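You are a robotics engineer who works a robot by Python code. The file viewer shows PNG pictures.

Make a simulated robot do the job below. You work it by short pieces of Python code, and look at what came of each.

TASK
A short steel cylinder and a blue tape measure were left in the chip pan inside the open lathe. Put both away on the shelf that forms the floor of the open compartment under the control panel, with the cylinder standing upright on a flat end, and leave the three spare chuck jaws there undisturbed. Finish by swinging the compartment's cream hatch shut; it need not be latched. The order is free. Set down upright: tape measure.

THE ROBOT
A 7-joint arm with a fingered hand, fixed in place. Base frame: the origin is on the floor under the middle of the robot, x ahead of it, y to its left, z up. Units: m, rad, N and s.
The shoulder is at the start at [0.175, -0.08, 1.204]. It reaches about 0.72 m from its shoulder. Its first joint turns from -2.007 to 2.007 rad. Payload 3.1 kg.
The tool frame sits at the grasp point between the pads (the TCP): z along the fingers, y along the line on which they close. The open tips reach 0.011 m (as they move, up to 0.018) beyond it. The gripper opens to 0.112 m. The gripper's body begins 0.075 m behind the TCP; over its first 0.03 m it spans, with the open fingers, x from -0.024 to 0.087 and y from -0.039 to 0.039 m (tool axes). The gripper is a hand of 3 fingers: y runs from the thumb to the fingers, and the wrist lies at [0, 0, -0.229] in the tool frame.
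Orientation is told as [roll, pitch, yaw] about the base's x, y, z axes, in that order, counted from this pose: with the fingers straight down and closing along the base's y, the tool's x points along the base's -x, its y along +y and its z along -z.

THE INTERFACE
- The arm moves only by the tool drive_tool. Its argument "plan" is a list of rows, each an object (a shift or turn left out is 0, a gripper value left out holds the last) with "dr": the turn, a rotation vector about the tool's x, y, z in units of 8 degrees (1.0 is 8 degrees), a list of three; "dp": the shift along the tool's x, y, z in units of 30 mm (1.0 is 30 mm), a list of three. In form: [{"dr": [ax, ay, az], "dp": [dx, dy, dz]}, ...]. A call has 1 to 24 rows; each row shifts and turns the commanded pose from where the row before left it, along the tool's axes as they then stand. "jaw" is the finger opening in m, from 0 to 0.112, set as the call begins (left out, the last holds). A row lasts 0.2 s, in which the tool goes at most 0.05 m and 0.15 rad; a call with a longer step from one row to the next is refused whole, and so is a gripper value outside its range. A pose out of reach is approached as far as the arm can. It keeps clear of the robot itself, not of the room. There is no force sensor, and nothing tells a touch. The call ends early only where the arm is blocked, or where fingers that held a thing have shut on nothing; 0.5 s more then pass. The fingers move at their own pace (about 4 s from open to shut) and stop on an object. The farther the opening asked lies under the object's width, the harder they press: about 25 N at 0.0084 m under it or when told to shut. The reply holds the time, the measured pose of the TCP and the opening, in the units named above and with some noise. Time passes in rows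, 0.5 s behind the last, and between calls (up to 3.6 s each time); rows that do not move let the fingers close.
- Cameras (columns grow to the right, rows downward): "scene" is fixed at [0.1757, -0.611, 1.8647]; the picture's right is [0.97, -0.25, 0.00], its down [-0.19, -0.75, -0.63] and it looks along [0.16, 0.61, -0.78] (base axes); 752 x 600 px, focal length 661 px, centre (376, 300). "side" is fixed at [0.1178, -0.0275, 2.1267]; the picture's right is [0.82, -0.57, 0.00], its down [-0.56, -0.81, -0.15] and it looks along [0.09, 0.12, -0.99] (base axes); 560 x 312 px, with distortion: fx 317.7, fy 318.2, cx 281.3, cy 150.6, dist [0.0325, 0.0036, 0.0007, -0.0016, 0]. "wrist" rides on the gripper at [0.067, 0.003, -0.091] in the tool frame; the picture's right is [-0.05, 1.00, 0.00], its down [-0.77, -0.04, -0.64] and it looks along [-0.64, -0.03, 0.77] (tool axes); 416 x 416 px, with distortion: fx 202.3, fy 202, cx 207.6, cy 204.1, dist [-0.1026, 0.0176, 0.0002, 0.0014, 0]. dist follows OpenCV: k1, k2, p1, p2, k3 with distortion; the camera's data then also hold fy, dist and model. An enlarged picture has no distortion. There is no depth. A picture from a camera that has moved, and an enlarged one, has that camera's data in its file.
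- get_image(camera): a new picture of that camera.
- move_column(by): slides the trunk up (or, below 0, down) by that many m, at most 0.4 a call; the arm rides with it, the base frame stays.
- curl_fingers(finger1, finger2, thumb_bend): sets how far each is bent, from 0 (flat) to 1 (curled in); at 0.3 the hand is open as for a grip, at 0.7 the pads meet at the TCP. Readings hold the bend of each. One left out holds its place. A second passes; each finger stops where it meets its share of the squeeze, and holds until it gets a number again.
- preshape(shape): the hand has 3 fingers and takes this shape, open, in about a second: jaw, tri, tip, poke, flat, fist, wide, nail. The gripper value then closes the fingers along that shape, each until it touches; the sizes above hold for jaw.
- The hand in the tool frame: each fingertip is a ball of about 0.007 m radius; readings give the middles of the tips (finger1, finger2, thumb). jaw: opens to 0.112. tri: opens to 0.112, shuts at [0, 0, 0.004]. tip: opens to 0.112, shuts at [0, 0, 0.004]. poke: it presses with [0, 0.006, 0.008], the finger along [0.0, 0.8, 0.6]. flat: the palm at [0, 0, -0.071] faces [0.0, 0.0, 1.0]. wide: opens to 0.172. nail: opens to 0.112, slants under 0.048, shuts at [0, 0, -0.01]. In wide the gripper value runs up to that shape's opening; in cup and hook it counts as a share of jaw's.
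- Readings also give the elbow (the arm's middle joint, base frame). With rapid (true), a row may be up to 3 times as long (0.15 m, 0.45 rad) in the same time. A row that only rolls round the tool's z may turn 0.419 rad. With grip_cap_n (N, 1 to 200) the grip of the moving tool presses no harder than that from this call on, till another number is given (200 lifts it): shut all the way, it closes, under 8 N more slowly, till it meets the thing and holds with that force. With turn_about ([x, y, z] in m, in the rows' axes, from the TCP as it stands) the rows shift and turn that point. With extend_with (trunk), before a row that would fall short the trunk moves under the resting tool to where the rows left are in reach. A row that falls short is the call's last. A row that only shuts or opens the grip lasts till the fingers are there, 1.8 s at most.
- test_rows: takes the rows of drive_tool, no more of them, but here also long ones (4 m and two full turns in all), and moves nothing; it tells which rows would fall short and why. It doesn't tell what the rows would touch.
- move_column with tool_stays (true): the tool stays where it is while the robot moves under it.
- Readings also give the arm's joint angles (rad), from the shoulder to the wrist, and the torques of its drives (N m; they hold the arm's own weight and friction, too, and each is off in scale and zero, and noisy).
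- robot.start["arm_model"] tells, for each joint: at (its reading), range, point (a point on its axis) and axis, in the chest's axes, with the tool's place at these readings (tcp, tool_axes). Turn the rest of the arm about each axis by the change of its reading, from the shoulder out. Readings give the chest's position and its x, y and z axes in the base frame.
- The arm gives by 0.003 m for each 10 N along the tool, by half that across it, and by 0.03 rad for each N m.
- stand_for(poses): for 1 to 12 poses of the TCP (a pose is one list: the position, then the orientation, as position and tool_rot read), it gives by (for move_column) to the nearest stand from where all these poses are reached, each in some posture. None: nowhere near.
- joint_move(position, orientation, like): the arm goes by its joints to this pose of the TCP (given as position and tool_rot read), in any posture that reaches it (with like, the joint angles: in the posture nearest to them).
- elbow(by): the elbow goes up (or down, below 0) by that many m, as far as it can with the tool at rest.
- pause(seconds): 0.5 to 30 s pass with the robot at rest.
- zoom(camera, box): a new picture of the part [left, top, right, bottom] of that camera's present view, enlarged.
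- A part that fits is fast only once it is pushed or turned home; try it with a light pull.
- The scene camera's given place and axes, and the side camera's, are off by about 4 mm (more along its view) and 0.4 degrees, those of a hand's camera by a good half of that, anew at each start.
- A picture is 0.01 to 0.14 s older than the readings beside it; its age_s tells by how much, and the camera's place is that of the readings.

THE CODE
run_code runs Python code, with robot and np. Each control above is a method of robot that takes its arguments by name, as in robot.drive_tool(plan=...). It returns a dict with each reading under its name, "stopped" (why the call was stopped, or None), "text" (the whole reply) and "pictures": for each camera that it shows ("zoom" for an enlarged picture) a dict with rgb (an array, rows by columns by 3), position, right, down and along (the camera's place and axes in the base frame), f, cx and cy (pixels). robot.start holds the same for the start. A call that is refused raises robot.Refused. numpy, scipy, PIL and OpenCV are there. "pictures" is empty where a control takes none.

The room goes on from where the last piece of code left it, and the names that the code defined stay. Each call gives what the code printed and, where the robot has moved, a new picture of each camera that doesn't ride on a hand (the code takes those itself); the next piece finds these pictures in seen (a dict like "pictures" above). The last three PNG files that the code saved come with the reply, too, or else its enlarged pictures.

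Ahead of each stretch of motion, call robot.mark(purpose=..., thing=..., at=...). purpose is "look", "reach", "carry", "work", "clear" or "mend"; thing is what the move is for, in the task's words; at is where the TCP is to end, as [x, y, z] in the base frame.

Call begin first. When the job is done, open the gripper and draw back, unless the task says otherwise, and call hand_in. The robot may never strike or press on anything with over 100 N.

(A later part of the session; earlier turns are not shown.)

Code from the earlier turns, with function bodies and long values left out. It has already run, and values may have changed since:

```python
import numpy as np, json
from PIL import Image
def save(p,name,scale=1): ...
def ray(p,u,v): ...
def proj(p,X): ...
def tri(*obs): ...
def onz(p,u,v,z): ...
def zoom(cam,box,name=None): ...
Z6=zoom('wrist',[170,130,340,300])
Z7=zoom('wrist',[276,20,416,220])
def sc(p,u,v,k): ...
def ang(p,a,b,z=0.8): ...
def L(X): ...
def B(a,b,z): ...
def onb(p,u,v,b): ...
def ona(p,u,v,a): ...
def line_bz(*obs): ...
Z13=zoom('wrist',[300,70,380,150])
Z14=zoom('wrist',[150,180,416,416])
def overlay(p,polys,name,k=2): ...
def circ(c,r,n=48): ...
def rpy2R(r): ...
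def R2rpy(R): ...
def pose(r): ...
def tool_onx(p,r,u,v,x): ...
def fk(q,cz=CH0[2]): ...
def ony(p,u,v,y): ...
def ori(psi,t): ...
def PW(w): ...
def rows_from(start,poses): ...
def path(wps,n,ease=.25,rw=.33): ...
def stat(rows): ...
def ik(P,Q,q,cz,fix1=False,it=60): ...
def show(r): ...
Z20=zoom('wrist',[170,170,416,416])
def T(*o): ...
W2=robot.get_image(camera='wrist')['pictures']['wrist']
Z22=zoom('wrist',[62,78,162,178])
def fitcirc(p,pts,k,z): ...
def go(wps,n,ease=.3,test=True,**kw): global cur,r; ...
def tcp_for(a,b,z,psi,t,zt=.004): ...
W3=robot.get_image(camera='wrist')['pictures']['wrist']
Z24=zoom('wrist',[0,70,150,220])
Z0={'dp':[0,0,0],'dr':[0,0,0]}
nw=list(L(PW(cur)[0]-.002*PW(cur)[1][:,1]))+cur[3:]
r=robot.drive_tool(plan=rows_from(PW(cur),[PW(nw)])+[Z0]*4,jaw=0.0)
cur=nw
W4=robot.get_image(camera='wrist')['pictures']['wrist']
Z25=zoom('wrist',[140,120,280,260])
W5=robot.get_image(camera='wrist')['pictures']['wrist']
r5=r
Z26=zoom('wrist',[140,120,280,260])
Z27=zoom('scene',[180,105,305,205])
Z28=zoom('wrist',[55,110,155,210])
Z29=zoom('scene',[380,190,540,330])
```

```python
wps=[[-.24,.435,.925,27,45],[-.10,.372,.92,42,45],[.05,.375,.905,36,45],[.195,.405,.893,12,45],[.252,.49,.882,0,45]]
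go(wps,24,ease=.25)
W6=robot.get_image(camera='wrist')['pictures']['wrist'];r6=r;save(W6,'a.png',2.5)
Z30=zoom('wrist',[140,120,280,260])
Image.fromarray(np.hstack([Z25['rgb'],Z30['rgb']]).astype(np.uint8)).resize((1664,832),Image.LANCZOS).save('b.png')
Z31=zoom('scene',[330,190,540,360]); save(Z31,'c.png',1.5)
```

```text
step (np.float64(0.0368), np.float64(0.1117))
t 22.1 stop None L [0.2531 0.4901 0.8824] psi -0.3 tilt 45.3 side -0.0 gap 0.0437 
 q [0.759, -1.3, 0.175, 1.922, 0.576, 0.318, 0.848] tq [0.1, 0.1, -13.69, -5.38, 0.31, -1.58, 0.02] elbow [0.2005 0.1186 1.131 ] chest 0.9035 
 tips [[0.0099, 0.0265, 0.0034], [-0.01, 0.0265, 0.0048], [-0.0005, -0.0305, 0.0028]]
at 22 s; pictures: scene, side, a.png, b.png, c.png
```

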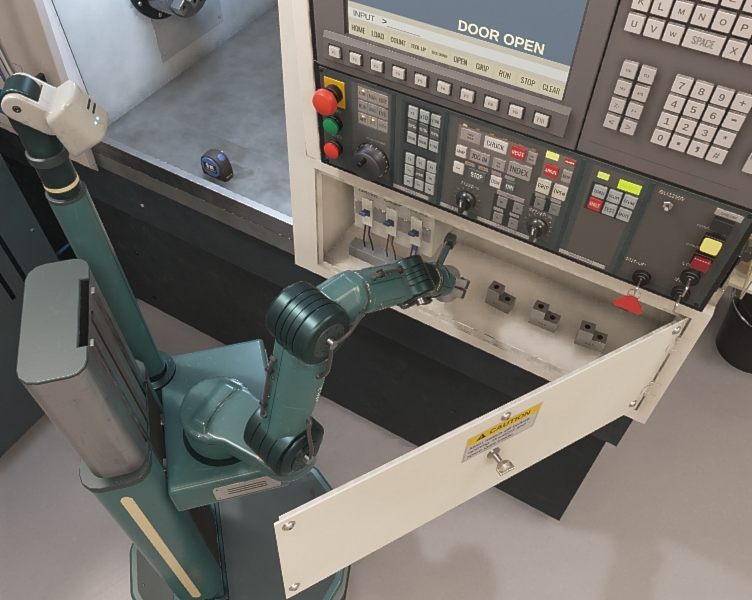

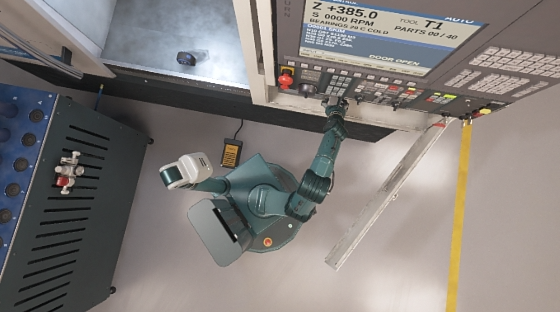

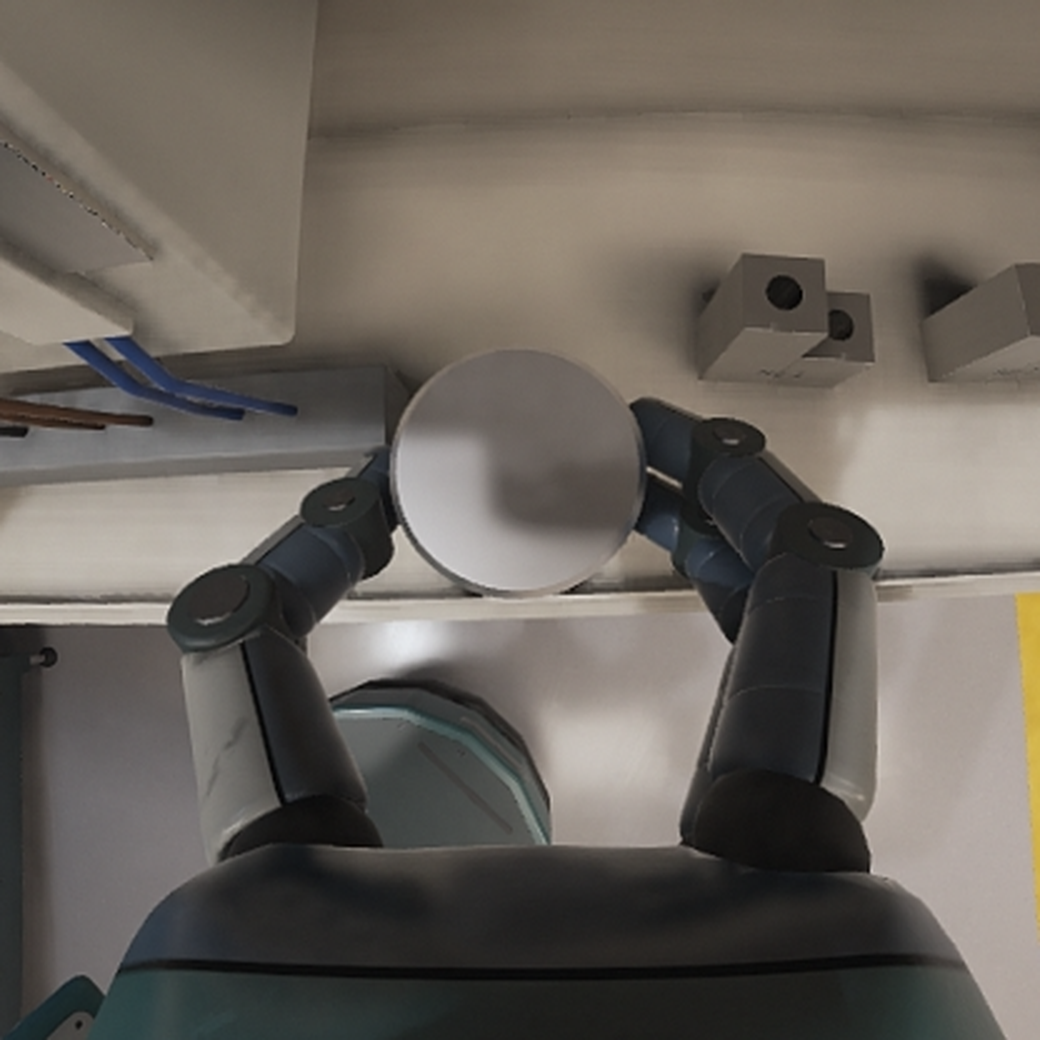

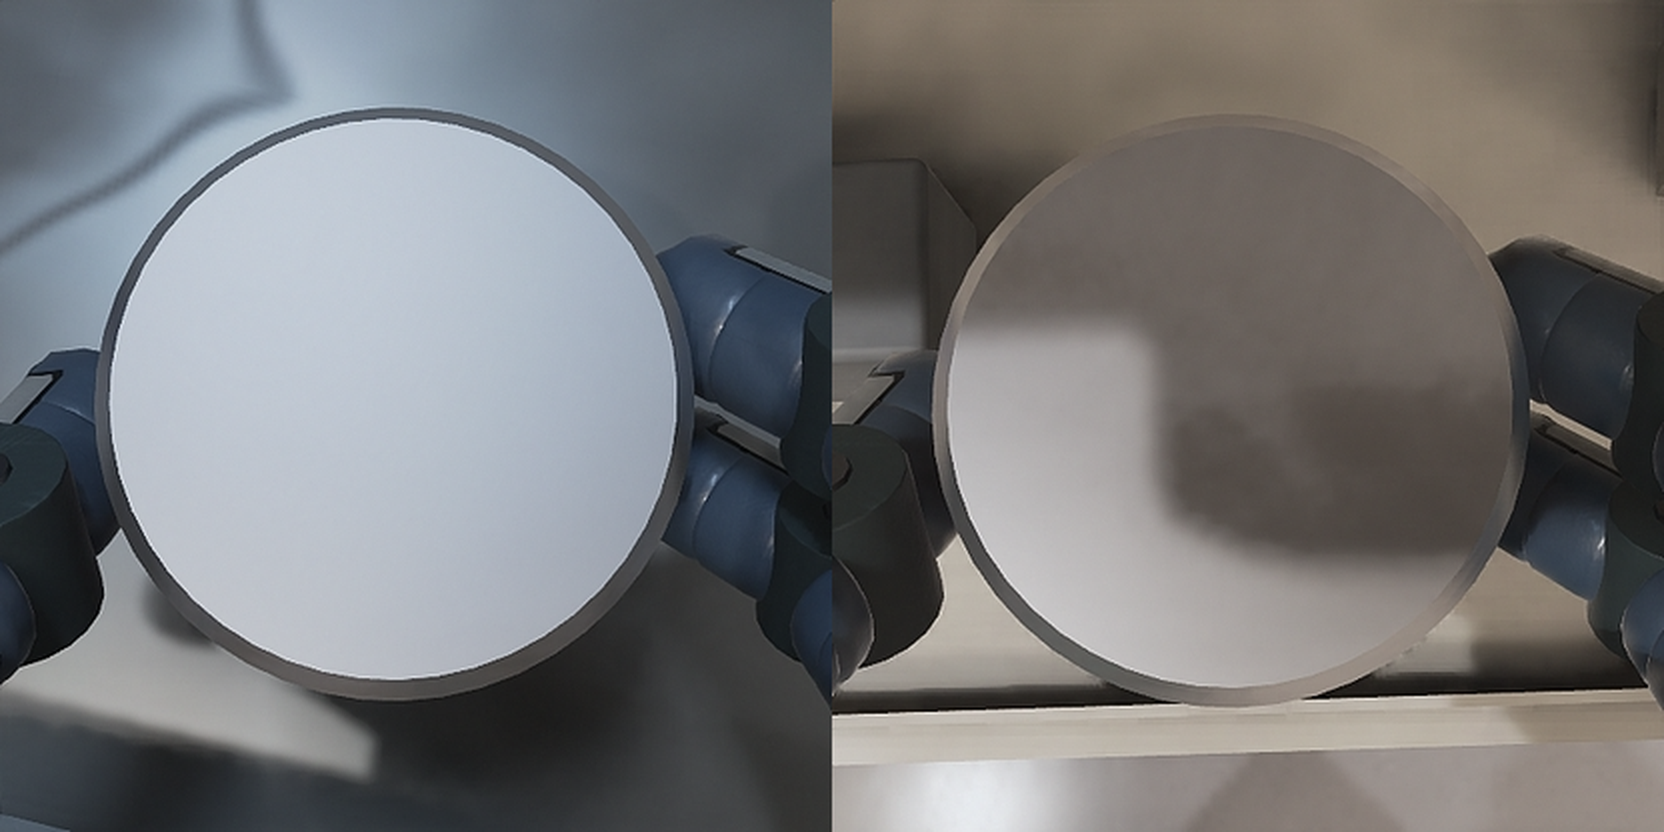

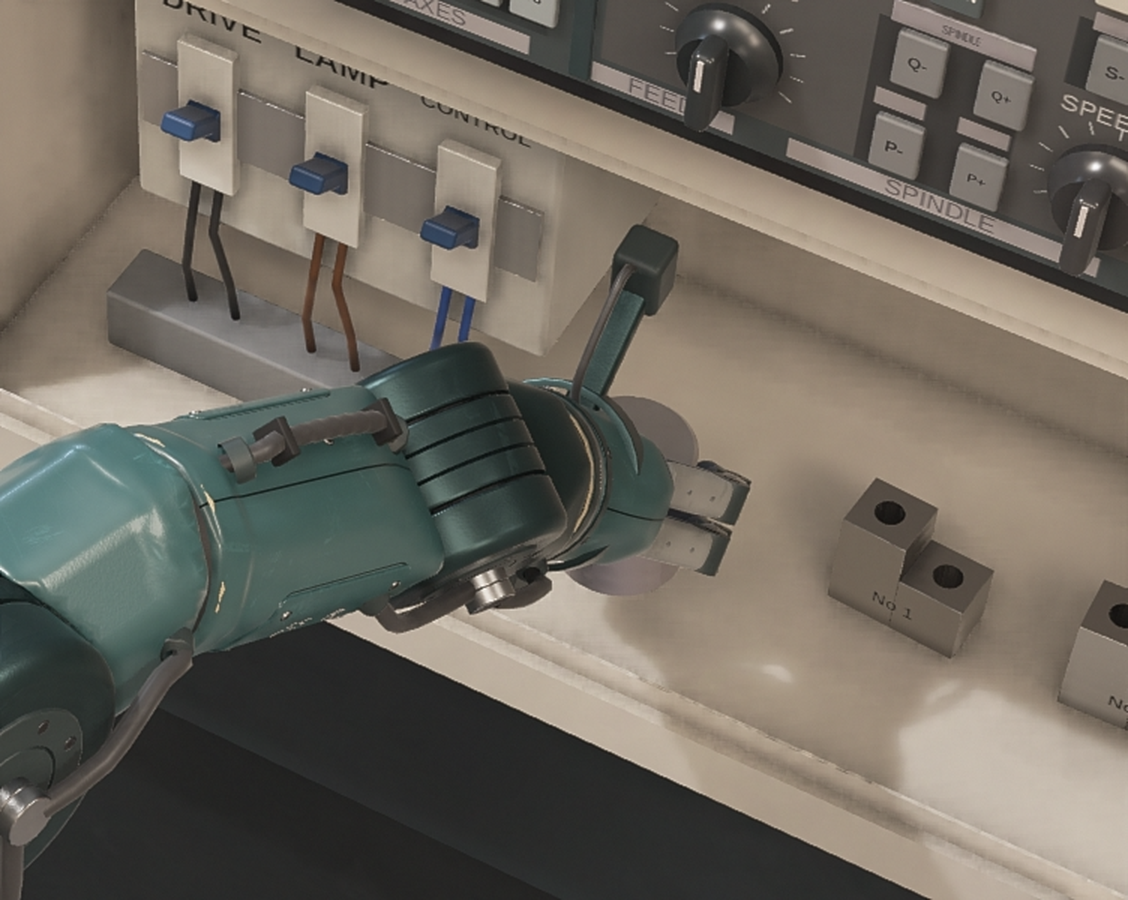

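```python
print('j1 flb',T(sc(W6,700,379,2.5),sc(Z6,896,108,2.5),sc(Z20,750,78,2.5)))
print('j1 flt',T(sc(W6,744,327,2.5),sc(Z20,832,154,2.5),sc(Z6,961,166,2.5)))
print('j2 flb',T(sc(W6,929,381,2.5),sc(Z6,656,280,2.5)))
print('block',T(sc(W6,293,340,2.5),sc(Z7,917,491,2.5)))
print('duct brt',T(sc(W6,386,367,2.5),sc(Z7,779,499,2.5)))
print('duct front',L(onz(*sc(W6,300,469,2.5),.80)),'back',L(onz(*sc(W6,520,120,2.5),.80)))
print('lip',line_bz(sc(W6,420,597,2.5),sc(Z20,440,119,2.5),sc(Z13,400,318,2.3)),'front',L(onz(*sc(W6,420,620,2.5),.795)))
print('lintel',onb(*sc(Z14,400,447,2.5),.462),onb(*sc(Z14,400,470,2.5),.452))
print('wrist in picture',(proj(Z31,[pose(r)[0]-.229*pose(r)[1][:,2]])+.5)*1.5, 'px per cm',Z31['f']*1.5*.01/((pose(r)[0]-.229*pose(r)[1][:,2]-Z31['position'])@Z31['along']))
```

```text
j1 flb (array([0.3204, 0.5378, 0.8055]), [0.0025, 0.0009, 0.0018])
j1 flt (array([0.32  , 0.538 , 0.8503]), [0.0021, 0.0016, 0.0009])
j2 flb (array([0.4151, 0.535 , 0.807 ]), [0.0014, 0.0014])
block (array([0.1986, 0.5262, 0.8844]), [0.0019, 0.0019])
duct brt (array([0.2069, 0.5371, 0.8354]), [0.0021, 0.0021])
duct front [0.1626 0.5117 0.8   ] back [0.257  0.6676 0.8   ]
lip (array([0.4602, 0.8112]), array([ 0.0002,  0.0004, -0.0006])) front [0.2097 0.45   0.795 ]
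lintel [0.4809 0.462  1.055 ] [0.4766 0.452  1.0692]
wrist in picture [[456.01383688 492.97587466]] px per cm 32.4028338944498
at 22 s; pictures: none, as the robot has not moved
```

```python
robot.mark(purpose='carry',thing='steel cylinder',at=B(.262,.572,.846).tolist())
go([[.261,.54,.872,0,45],[.262,.572,.854,0,45]],8,ease=.4)
W7=robot.get_image(camera='wrist')['pictures']['wrist'];r7=r;save(W7,'a.png',2.5)
Z31=zoom('scene',[400,220,540,330]); save(Z31,'c.png',1.5)
```

```text
step (np.float64(0.0168), np.float64(0.0))
t 24.0 stop None L [0.262  0.5704 0.8526] psi -0.3 tilt 45.1 side -0.1 gap 0.0437 
 q [0.581, -1.127, 0.445, 1.653, 0.569, 0.314, 0.857] tq [0.33, 0.13, -16.76, -5.53, 0.41, -1.7, -0.05] elbow [0.2121 0.1959 1.1019] chest 0.9037 
 tips [[0.0099, 0.0265, 0.0034], [-0.01, 0.0265, 0.0048], [-0.0005, -0.0305, 0.0028]]
at 24 s; pictures: scene, side, a.png, c.png
```

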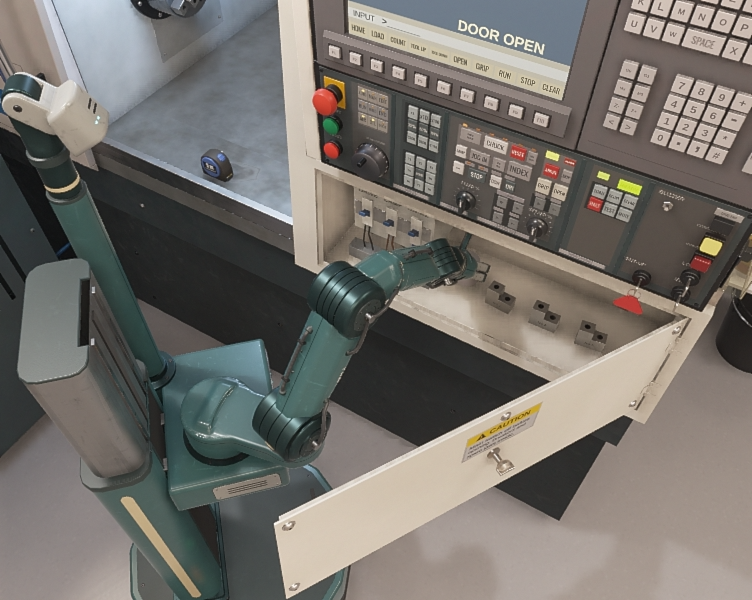

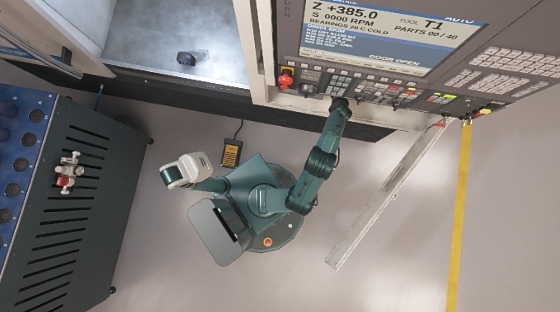

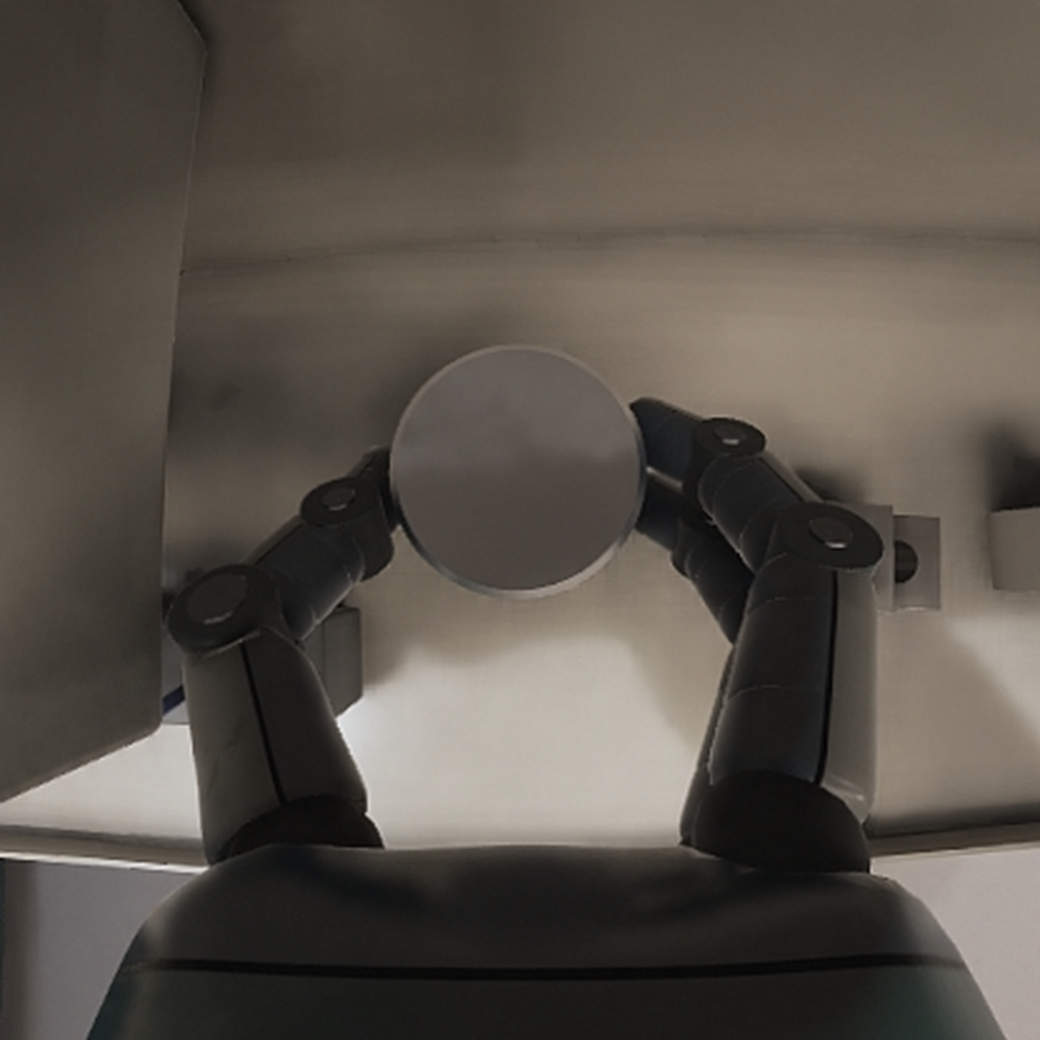

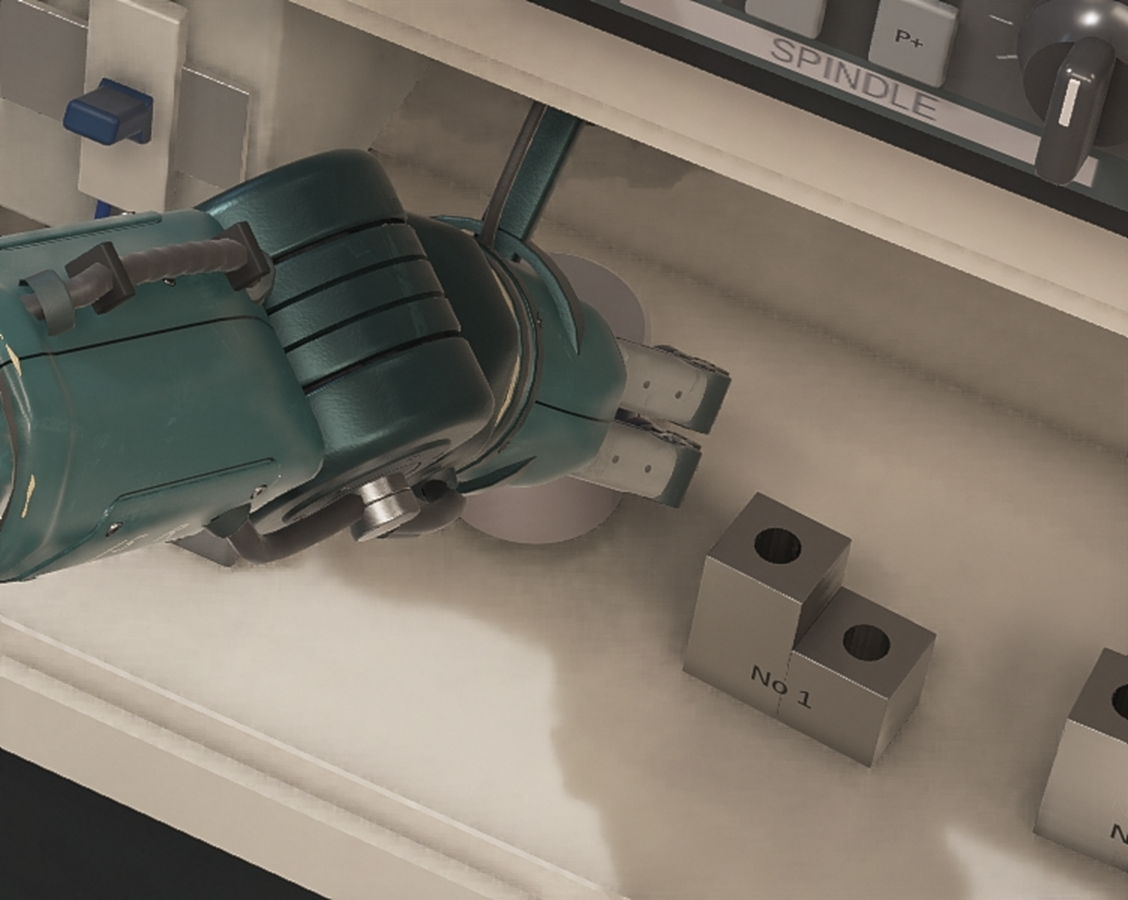

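```python
print('j2 flb',T(sc(W6,929,381,2.5),sc(W7,994,588,2.5)))
print('j2 blb',T(sc(W6,921,322,2.5),sc(W7,989,513,2.5)))
print('block',T(sc(W6,293,340,2.5),sc(W7,160,730,2.5)))
print('back',line_bz(sc(W6,520,120,2.5),sc(W7,520,239,2.5)))
print('tape frb',T(sc(Z22,875,822,2.5),sc(Z24,745,747,2.5),sc(Z28,885,809,2.5)))
print('stain corner',T(sc(W2,490,249,2.5),sc(W3,443,232,2.5),sc(W5,480,319,2.5)))
print('btn1',T(sc(Z22,600,367,2.5),sc(Z24,264,294,2.5),sc(Z28,579,431,2.5)))
print('btn2',T(sc(Z22,557,522,2.5),sc(Z24,213,464,2.5),sc(Z28,535,595,2.5)))
print('btn3',T(sc(Z22,676,405,2.5),sc(Z24,378,338,2.5),sc(Z28,664,461,2.5)))
print('btn4',T(sc(Z22,634,556,2.5),sc(Z24,327,507,2.5),sc(Z28,619,621,2.5)))
print('clip1',T(sc(Z22,362,223,2.5),sc(Z24,38,136,2.5),sc(Z28,330,263,2.5)))
print('clip2',T(sc(Z22,560,263,2.5),sc(Z24,255,179,2.5),sc(Z28,541,308,2.5)))
print('hook1',T(sc(Z22,927,619,2.5),sc(Z24,779,557,2.5),sc(Z28,943,608,2.5)))
print('hook2',T(sc(Z22,894,753,2.5),sc(Z24,743,687,2.5),sc(Z28,906,752,2.5)))
```

```text
j2 flb (array([0.4177, 0.537 , 0.8041]), [0.0008, 0.0008])
j2 blb (array([0.4179, 0.5621, 0.8048]), [0.0007, 0.0007])
block (array([0.2   , 0.5261, 0.8844]), [0.0007, 0.0007])
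back (array([0.6678, 0.7998]), array([-0., -0.]))
tape frb (array([-0.3654,  0.5598,  0.805 ]), [0.0004, 0.0006, 0.0009])
stain corner (array([-0.3227,  0.6426,  0.8049]), [0.0011, 0.0011, 0.0003])
btn1 (array([-0.3766,  0.5819,  0.867 ]), [0.0005, 0.0003, 0.0005])
btn2 (array([-0.3772,  0.5666,  0.8659]), [0.0002, 0.0006, 0.0007])
btn3 (array([-0.3712,  0.5822,  0.8621]), [0.0005, 0.0003, 0.0005])
btn4 (array([-0.3717,  0.5665,  0.8612]), [0.0003, 0.0003, 0.0005])
clip1 (array([-0.4081,  0.594 ,  0.8622]), [0.0006, 0.0003, 0.0006])
clip2 (array([-0.3866,  0.5941,  0.8623]), [0.0006, 0.0003, 0.0006])
hook1 (array([-0.3601,  0.5833,  0.8171]), [0.0004, 0.0004, 0.0005])
hook2 (array([-0.3599,  0.5658,  0.8171]), [0.0003, 0.0005, 0.0007])
at 24 s; pictures: none, as the robot has not moved
```

```python
go([[.262,.572,.843,0,45]],4,ease=.4)
Z30=zoom('wrist',[140,120,280,260])
Image.fromarray(np.hstack([Z25['rgb'],Z30['rgb']]).astype(np.uint8)).resize((1664,832),Image.LANCZOS).save('b.png')
```

```text
step (np.float64(0.0039), np.float64(0.0))
t 25.0 stop None L [0.2625 0.5711 0.845 ] psi -0.2 tilt 45.3 side -0.0 gap 0.0437 
 q [0.606, -1.155, 0.476, 1.648, 0.609, 0.29, 0.815] tq [0.74, 0.19, -12.72, -3.91, 0.21, -0.77, -0.01] elbow [0.2113 0.2011 1.0972] chest 0.9041 
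 tips [[0.0099, 0.0265, 0.0034], [-0.01, 0.0265, 0.0048], [-0.0005, -0.0305, 0.0028]]
at 25 s; pictures: scene, side, b.png
```

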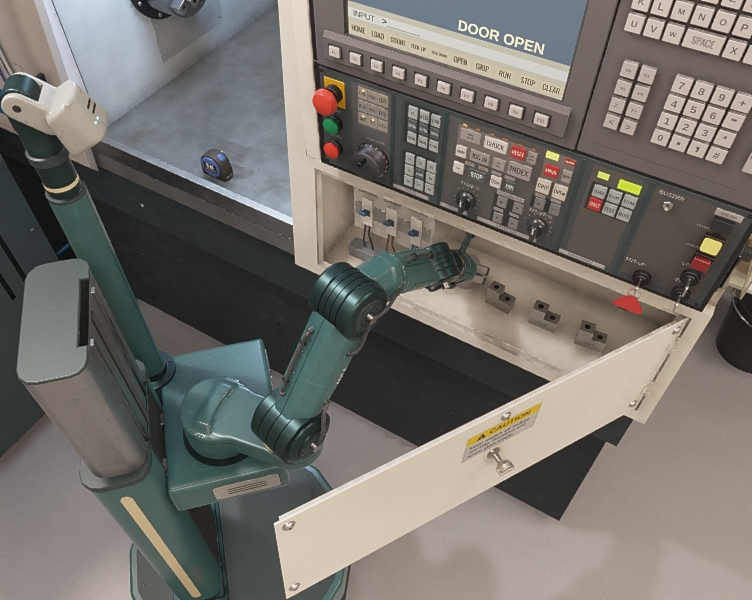

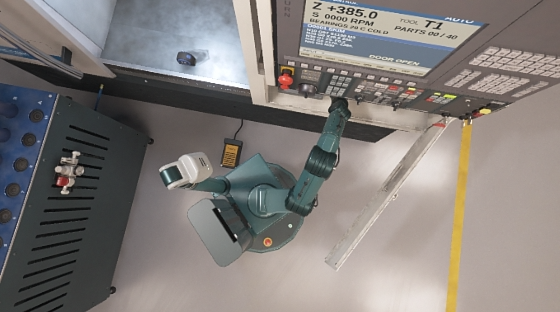

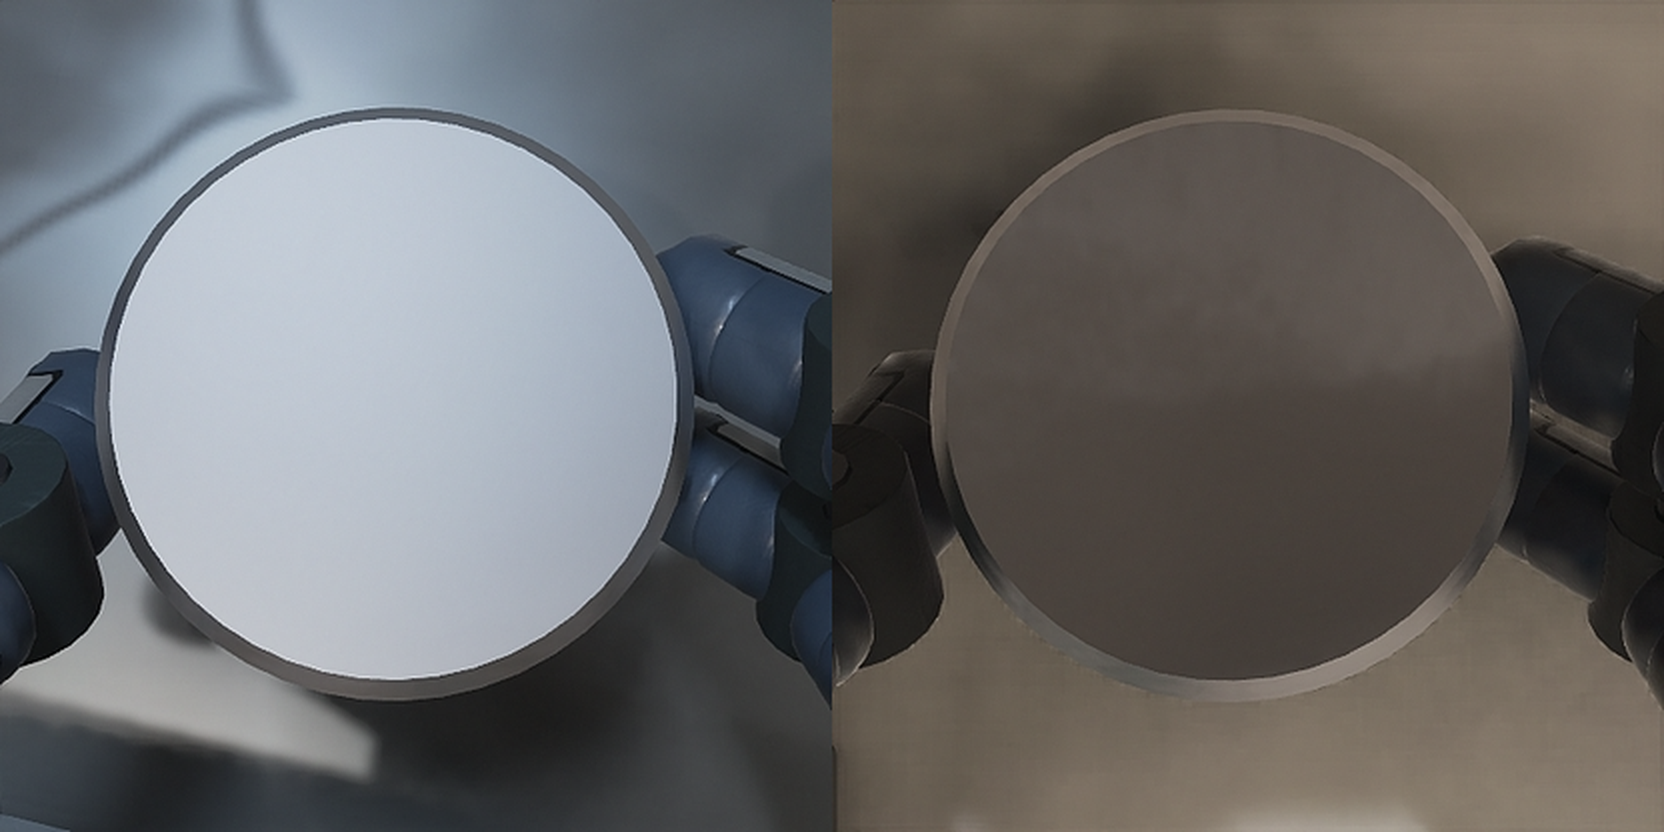

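```python
robot.mark(purpose='clear',thing='steel cylinder',at=B(.258,.485,.89).tolist())
W=path([cur,[.262,.54,.872,0,45],[.258,.485,.89,0,45]],7,ease=.35)
rows=[Z0]*4+rows_from(PW(cur),[PW(x) for x in W])
r=robot.drive_tool(plan=rows,jaw=.061);cur=list(W[-1]);show(r)
W8=robot.get_image(camera='wrist')['pictures']['wrist'];r8=r;save(W8,'a.png',2.5)
g2=tcp_for(-.3985,.574,.8315,0,45);print(g2)
wps=[[.16,.395,.905,16,45],[-.08,.355,.925,38,45],[-.29,.435,.925,20,45],[-.3985,.535,.90,0,45]]
W=path([cur]+wps,24,ease=.25);rows=rows_from(PW(cur),[PW(x) for x in W]);print(stat(rows))
print(robot.test_rows(plan=rows)['text'])
print(robot.test_rows(plan=rows_from(PW(cur),[PW(x) for x in list(W[1::2])+[g2]]))['text'])
```

```text
t 28.4 stop None L [0.2581 0.4832 0.8905] psi -0.2 tilt 45.3 side -0.0 gap 0.0602 
 q [0.754, -1.271, 0.152, 1.922, 0.581, 0.347, 0.831] tq [-0.38, 0.71, -7.46, -3.25, 0.06, -0.32, -0.02] elbow [0.1991 0.1148 1.1331] chest 0.9042 
 tips [[0.0099, 0.0364, 0.0041], [-0.0098, 0.0371, 0.0039], [0.0004, -0.0381, 0.0029]]
[np.float64(-0.3985), np.float64(0.5712), np.float64(0.8343), 0, 45]
(np.float64(0.0401), np.float64(0.0854))
every row is in reach
fingertips at the last pose, as now bent (base frame): [[0.13, 0.641, 0.902], [0.12, 0.631, 0.888], [0.072, 0.689, 0.896]]
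every row is in reach
fingertips at the last pose, as now bent (base frame): [[0.157, 0.666, 0.837], [0.147, 0.657, 0.823], [0.098, 0.714, 0.83]]
at 28 s; pictures: scene, side, a.png
```

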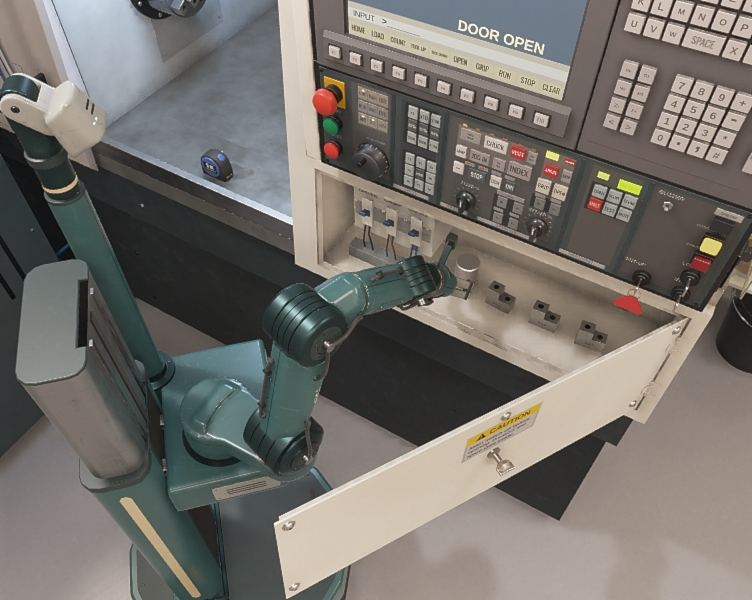

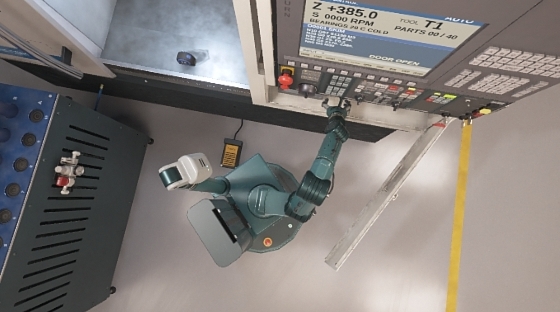

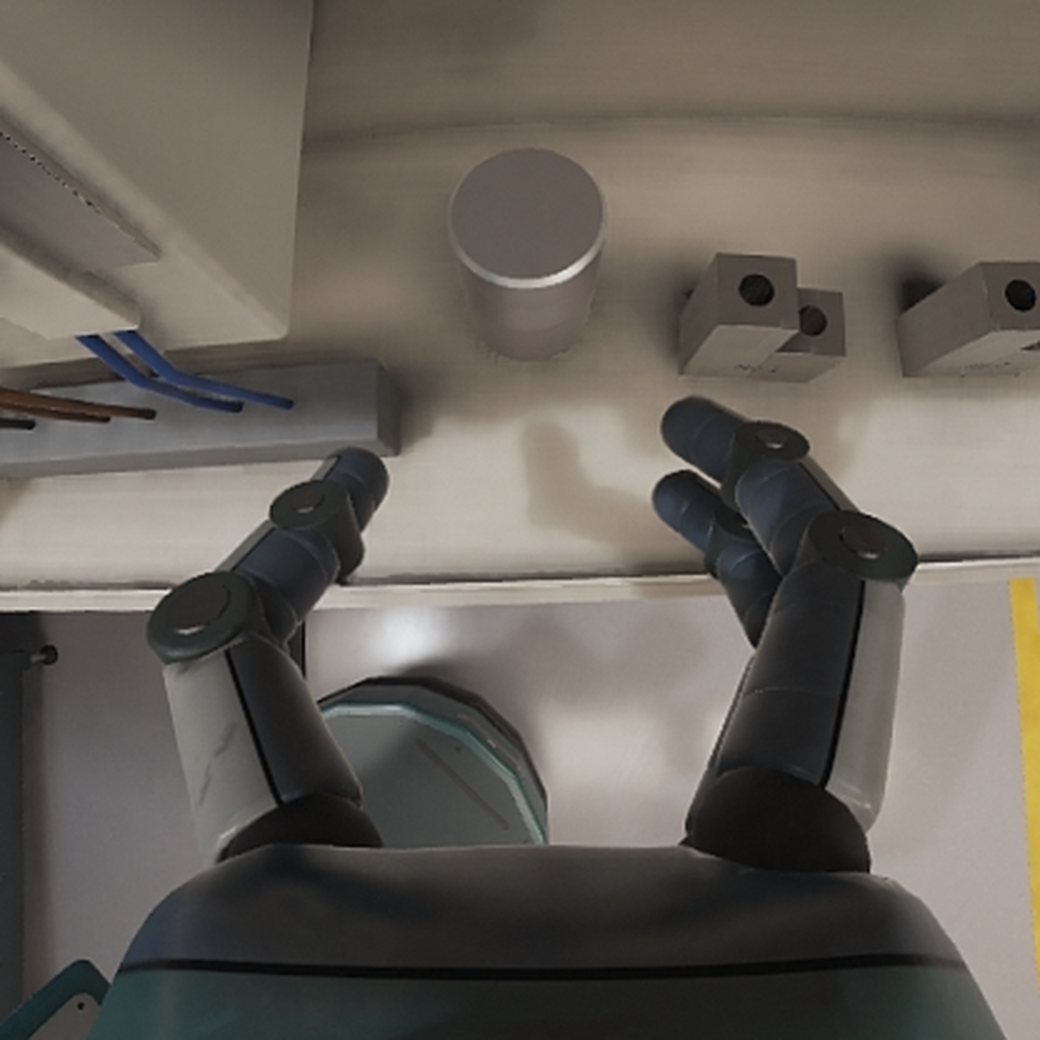

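```python
robot.mark(purpose='reach',thing='tape measure',at=B(*g2[:3]).tolist())
go(wps,24,ease=.25,jaw=.092)
W9=robot.get_image(camera='wrist')['pictures']['wrist'];r9=r;save(W9,'a.png',2.5)
Z32=zoom('wrist',[145,100,275,230]); save(Z32,'b.png',2.5)
```

```text
step (np.float64(0.0401), np.float64(0.0854))
t 33.8 stop None L [-0.4008  0.5341  0.8997] psi -0.1 tilt 45.0 side 0.4 gap 0.0904 
 q [-1.143, -0.747, 0.995, 0.468, -0.712, 1.33, 2.726] tq [0.26, 0.93, -13.64, -2.45, -0.37, -0.27, -0.01] elbow [-0.1983  0.269   1.0045] chest 0.9059 
 tips [[0.0102, 0.0527, 0.0041], [-0.0101, 0.0516, 0.0047], [0.0, -0.0538, 0.0022]]
at 34 s; pictures: scene, side, a.png, b.png
```

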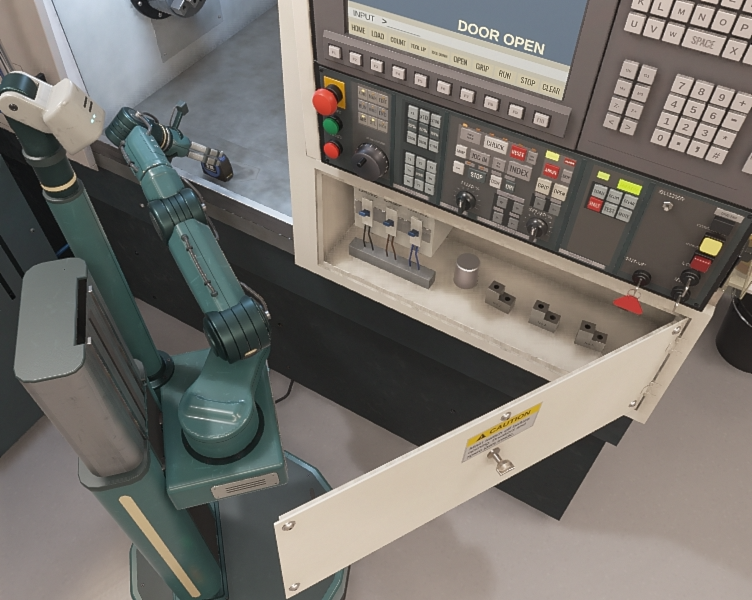

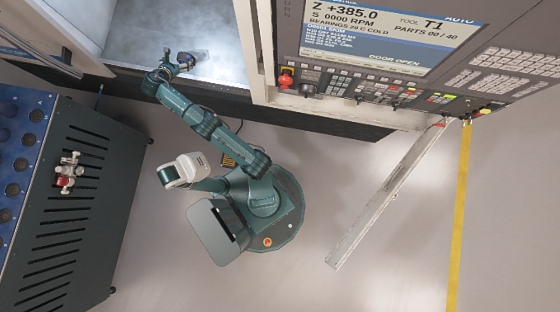

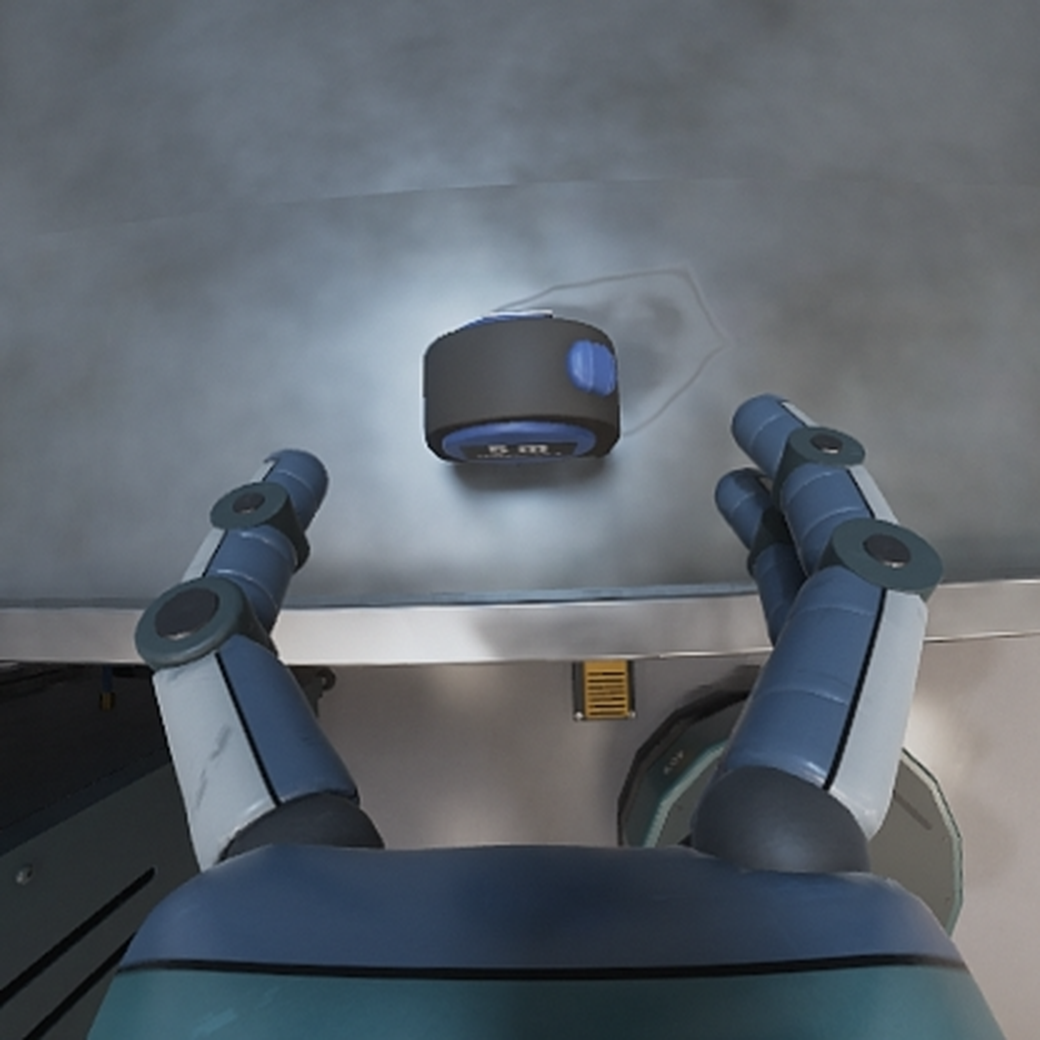

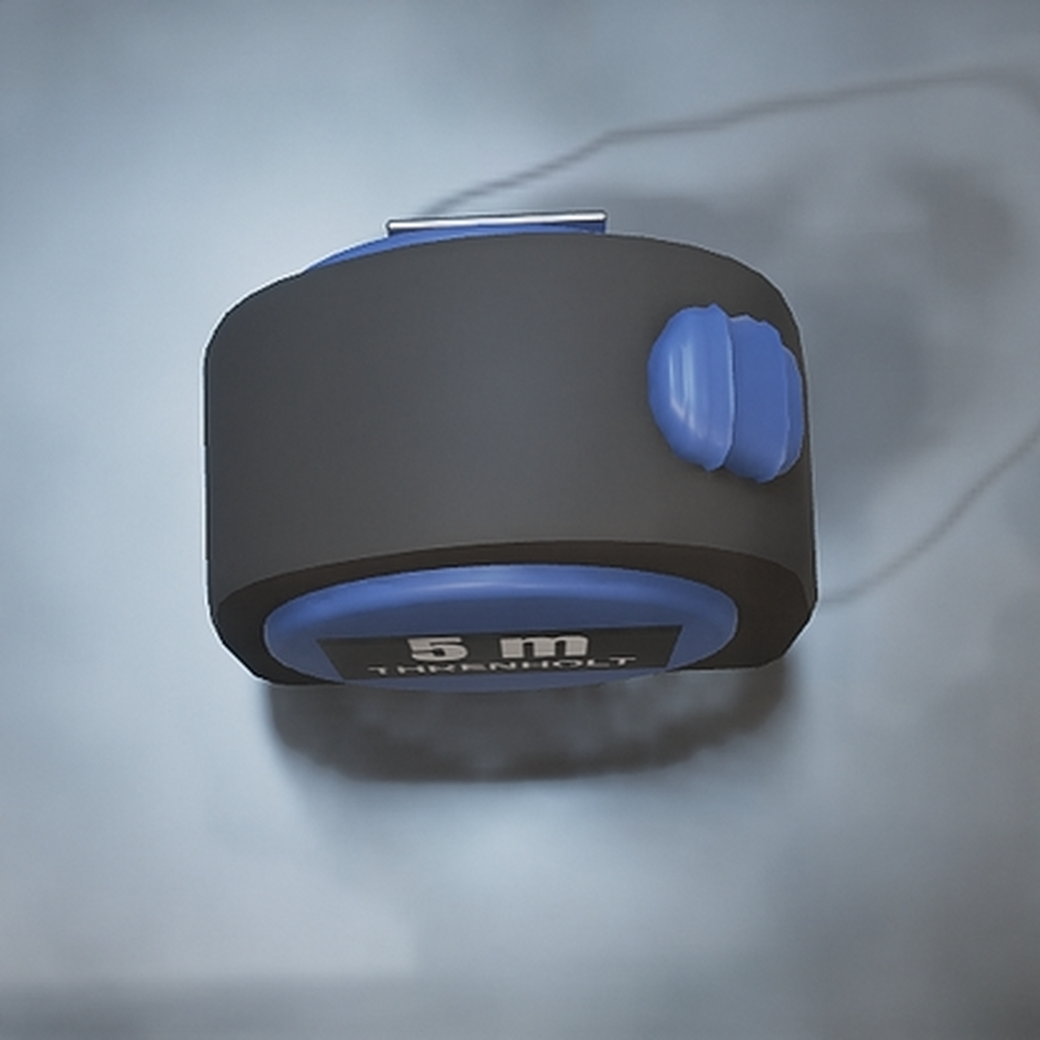

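```python
for u,v,z in[(205,352,.84),(209,602,.84),(803,345,.848),(816,600,.842),(275,684,.803),(778,667,.803),(389,221,.862),(605,212,.862)]: print((u,v),L(onz(*sc(Z32,u,v,2.5),z)))
print('clip',T(sc(Z32,389,221,2.5),sc(Z28,330,263,2.5)),T(sc(Z32,605,212,2.5),sc(Z28,541,308,2.5)))
print('stain',T(sc(W9,686,271,2.5),sc(W5,480,319,2.5)))
```

```text
(205, 352) [-0.4342  0.5909  0.84  ]
(209, 602) [-0.4342  0.5619  0.84  ]
(803, 345) [-0.3679  0.5854  0.848 ]
(816, 600) [-0.3669  0.5588  0.842 ]
(275, 684) [-0.4332  0.5598  0.803 ]
(778, 667) [-0.3652  0.5594  0.803 ]
(389, 221) [-0.4109  0.5942  0.862 ]
(605, 212) [-0.3893  0.5941  0.862 ]
clip (array([-0.411 ,  0.595 ,  0.8592]), [0.0006, 0.0006]) (array([-0.3891,  0.595 ,  0.8592]), [0.0005, 0.0005])
stain (array([-0.3243,  0.6451,  0.7986]), [0.0004, 0.0004])
at 34 s; pictures: none, as the robot has not moved
```

```python
g2=tcp_for(-.4005,.5745,.8315,0,45)
go([g2],7,jaw=.085)
W10=robot.get_image(camera='wrist')['pictures']['wrist']
overlay(W10,[[B(-.435,.5745,.831),B(-.365,.5745,.831)]]+[[pose(r)[0]+pose(r)[1]@t] for t in r['fingertips']],'a.png',2.5)
print([L(pose(r)[0]+pose(r)[1]@t) for t in r['fingertips']])
Z33=zoom('scene',[150,115,275,215]); save(Z33,'c.png',1.5)
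```

```text
step (np.float64(0.0144), np.float64(0.0))
t 36.4 stop None L [-0.3994  0.5718  0.8331] psi -0.1 tilt 45.0 side 0.4 gap 0.0832 
 q [-1.141, -0.677, 1.148, 0.457, -0.723, 1.176, 2.768] tq [-0.49, 0.68, -14.19, -2.83, -0.28, -0.28, -0.06] elbow [-0.2039  0.2937  0.97  ] chest 0.9059 
 tips [[0.0097, 0.0489, 0.0036], [-0.0102, 0.0489, 0.0038], [-0.0004, -0.0501, 0.0038]]
[array([-0.3506,  0.5811,  0.8378]), array([-0.3505,  0.5672,  0.8235]), array([-0.4495,  0.5743,  0.8298])]
at 36 s; pictures: scene, side, a.png, c.png
```

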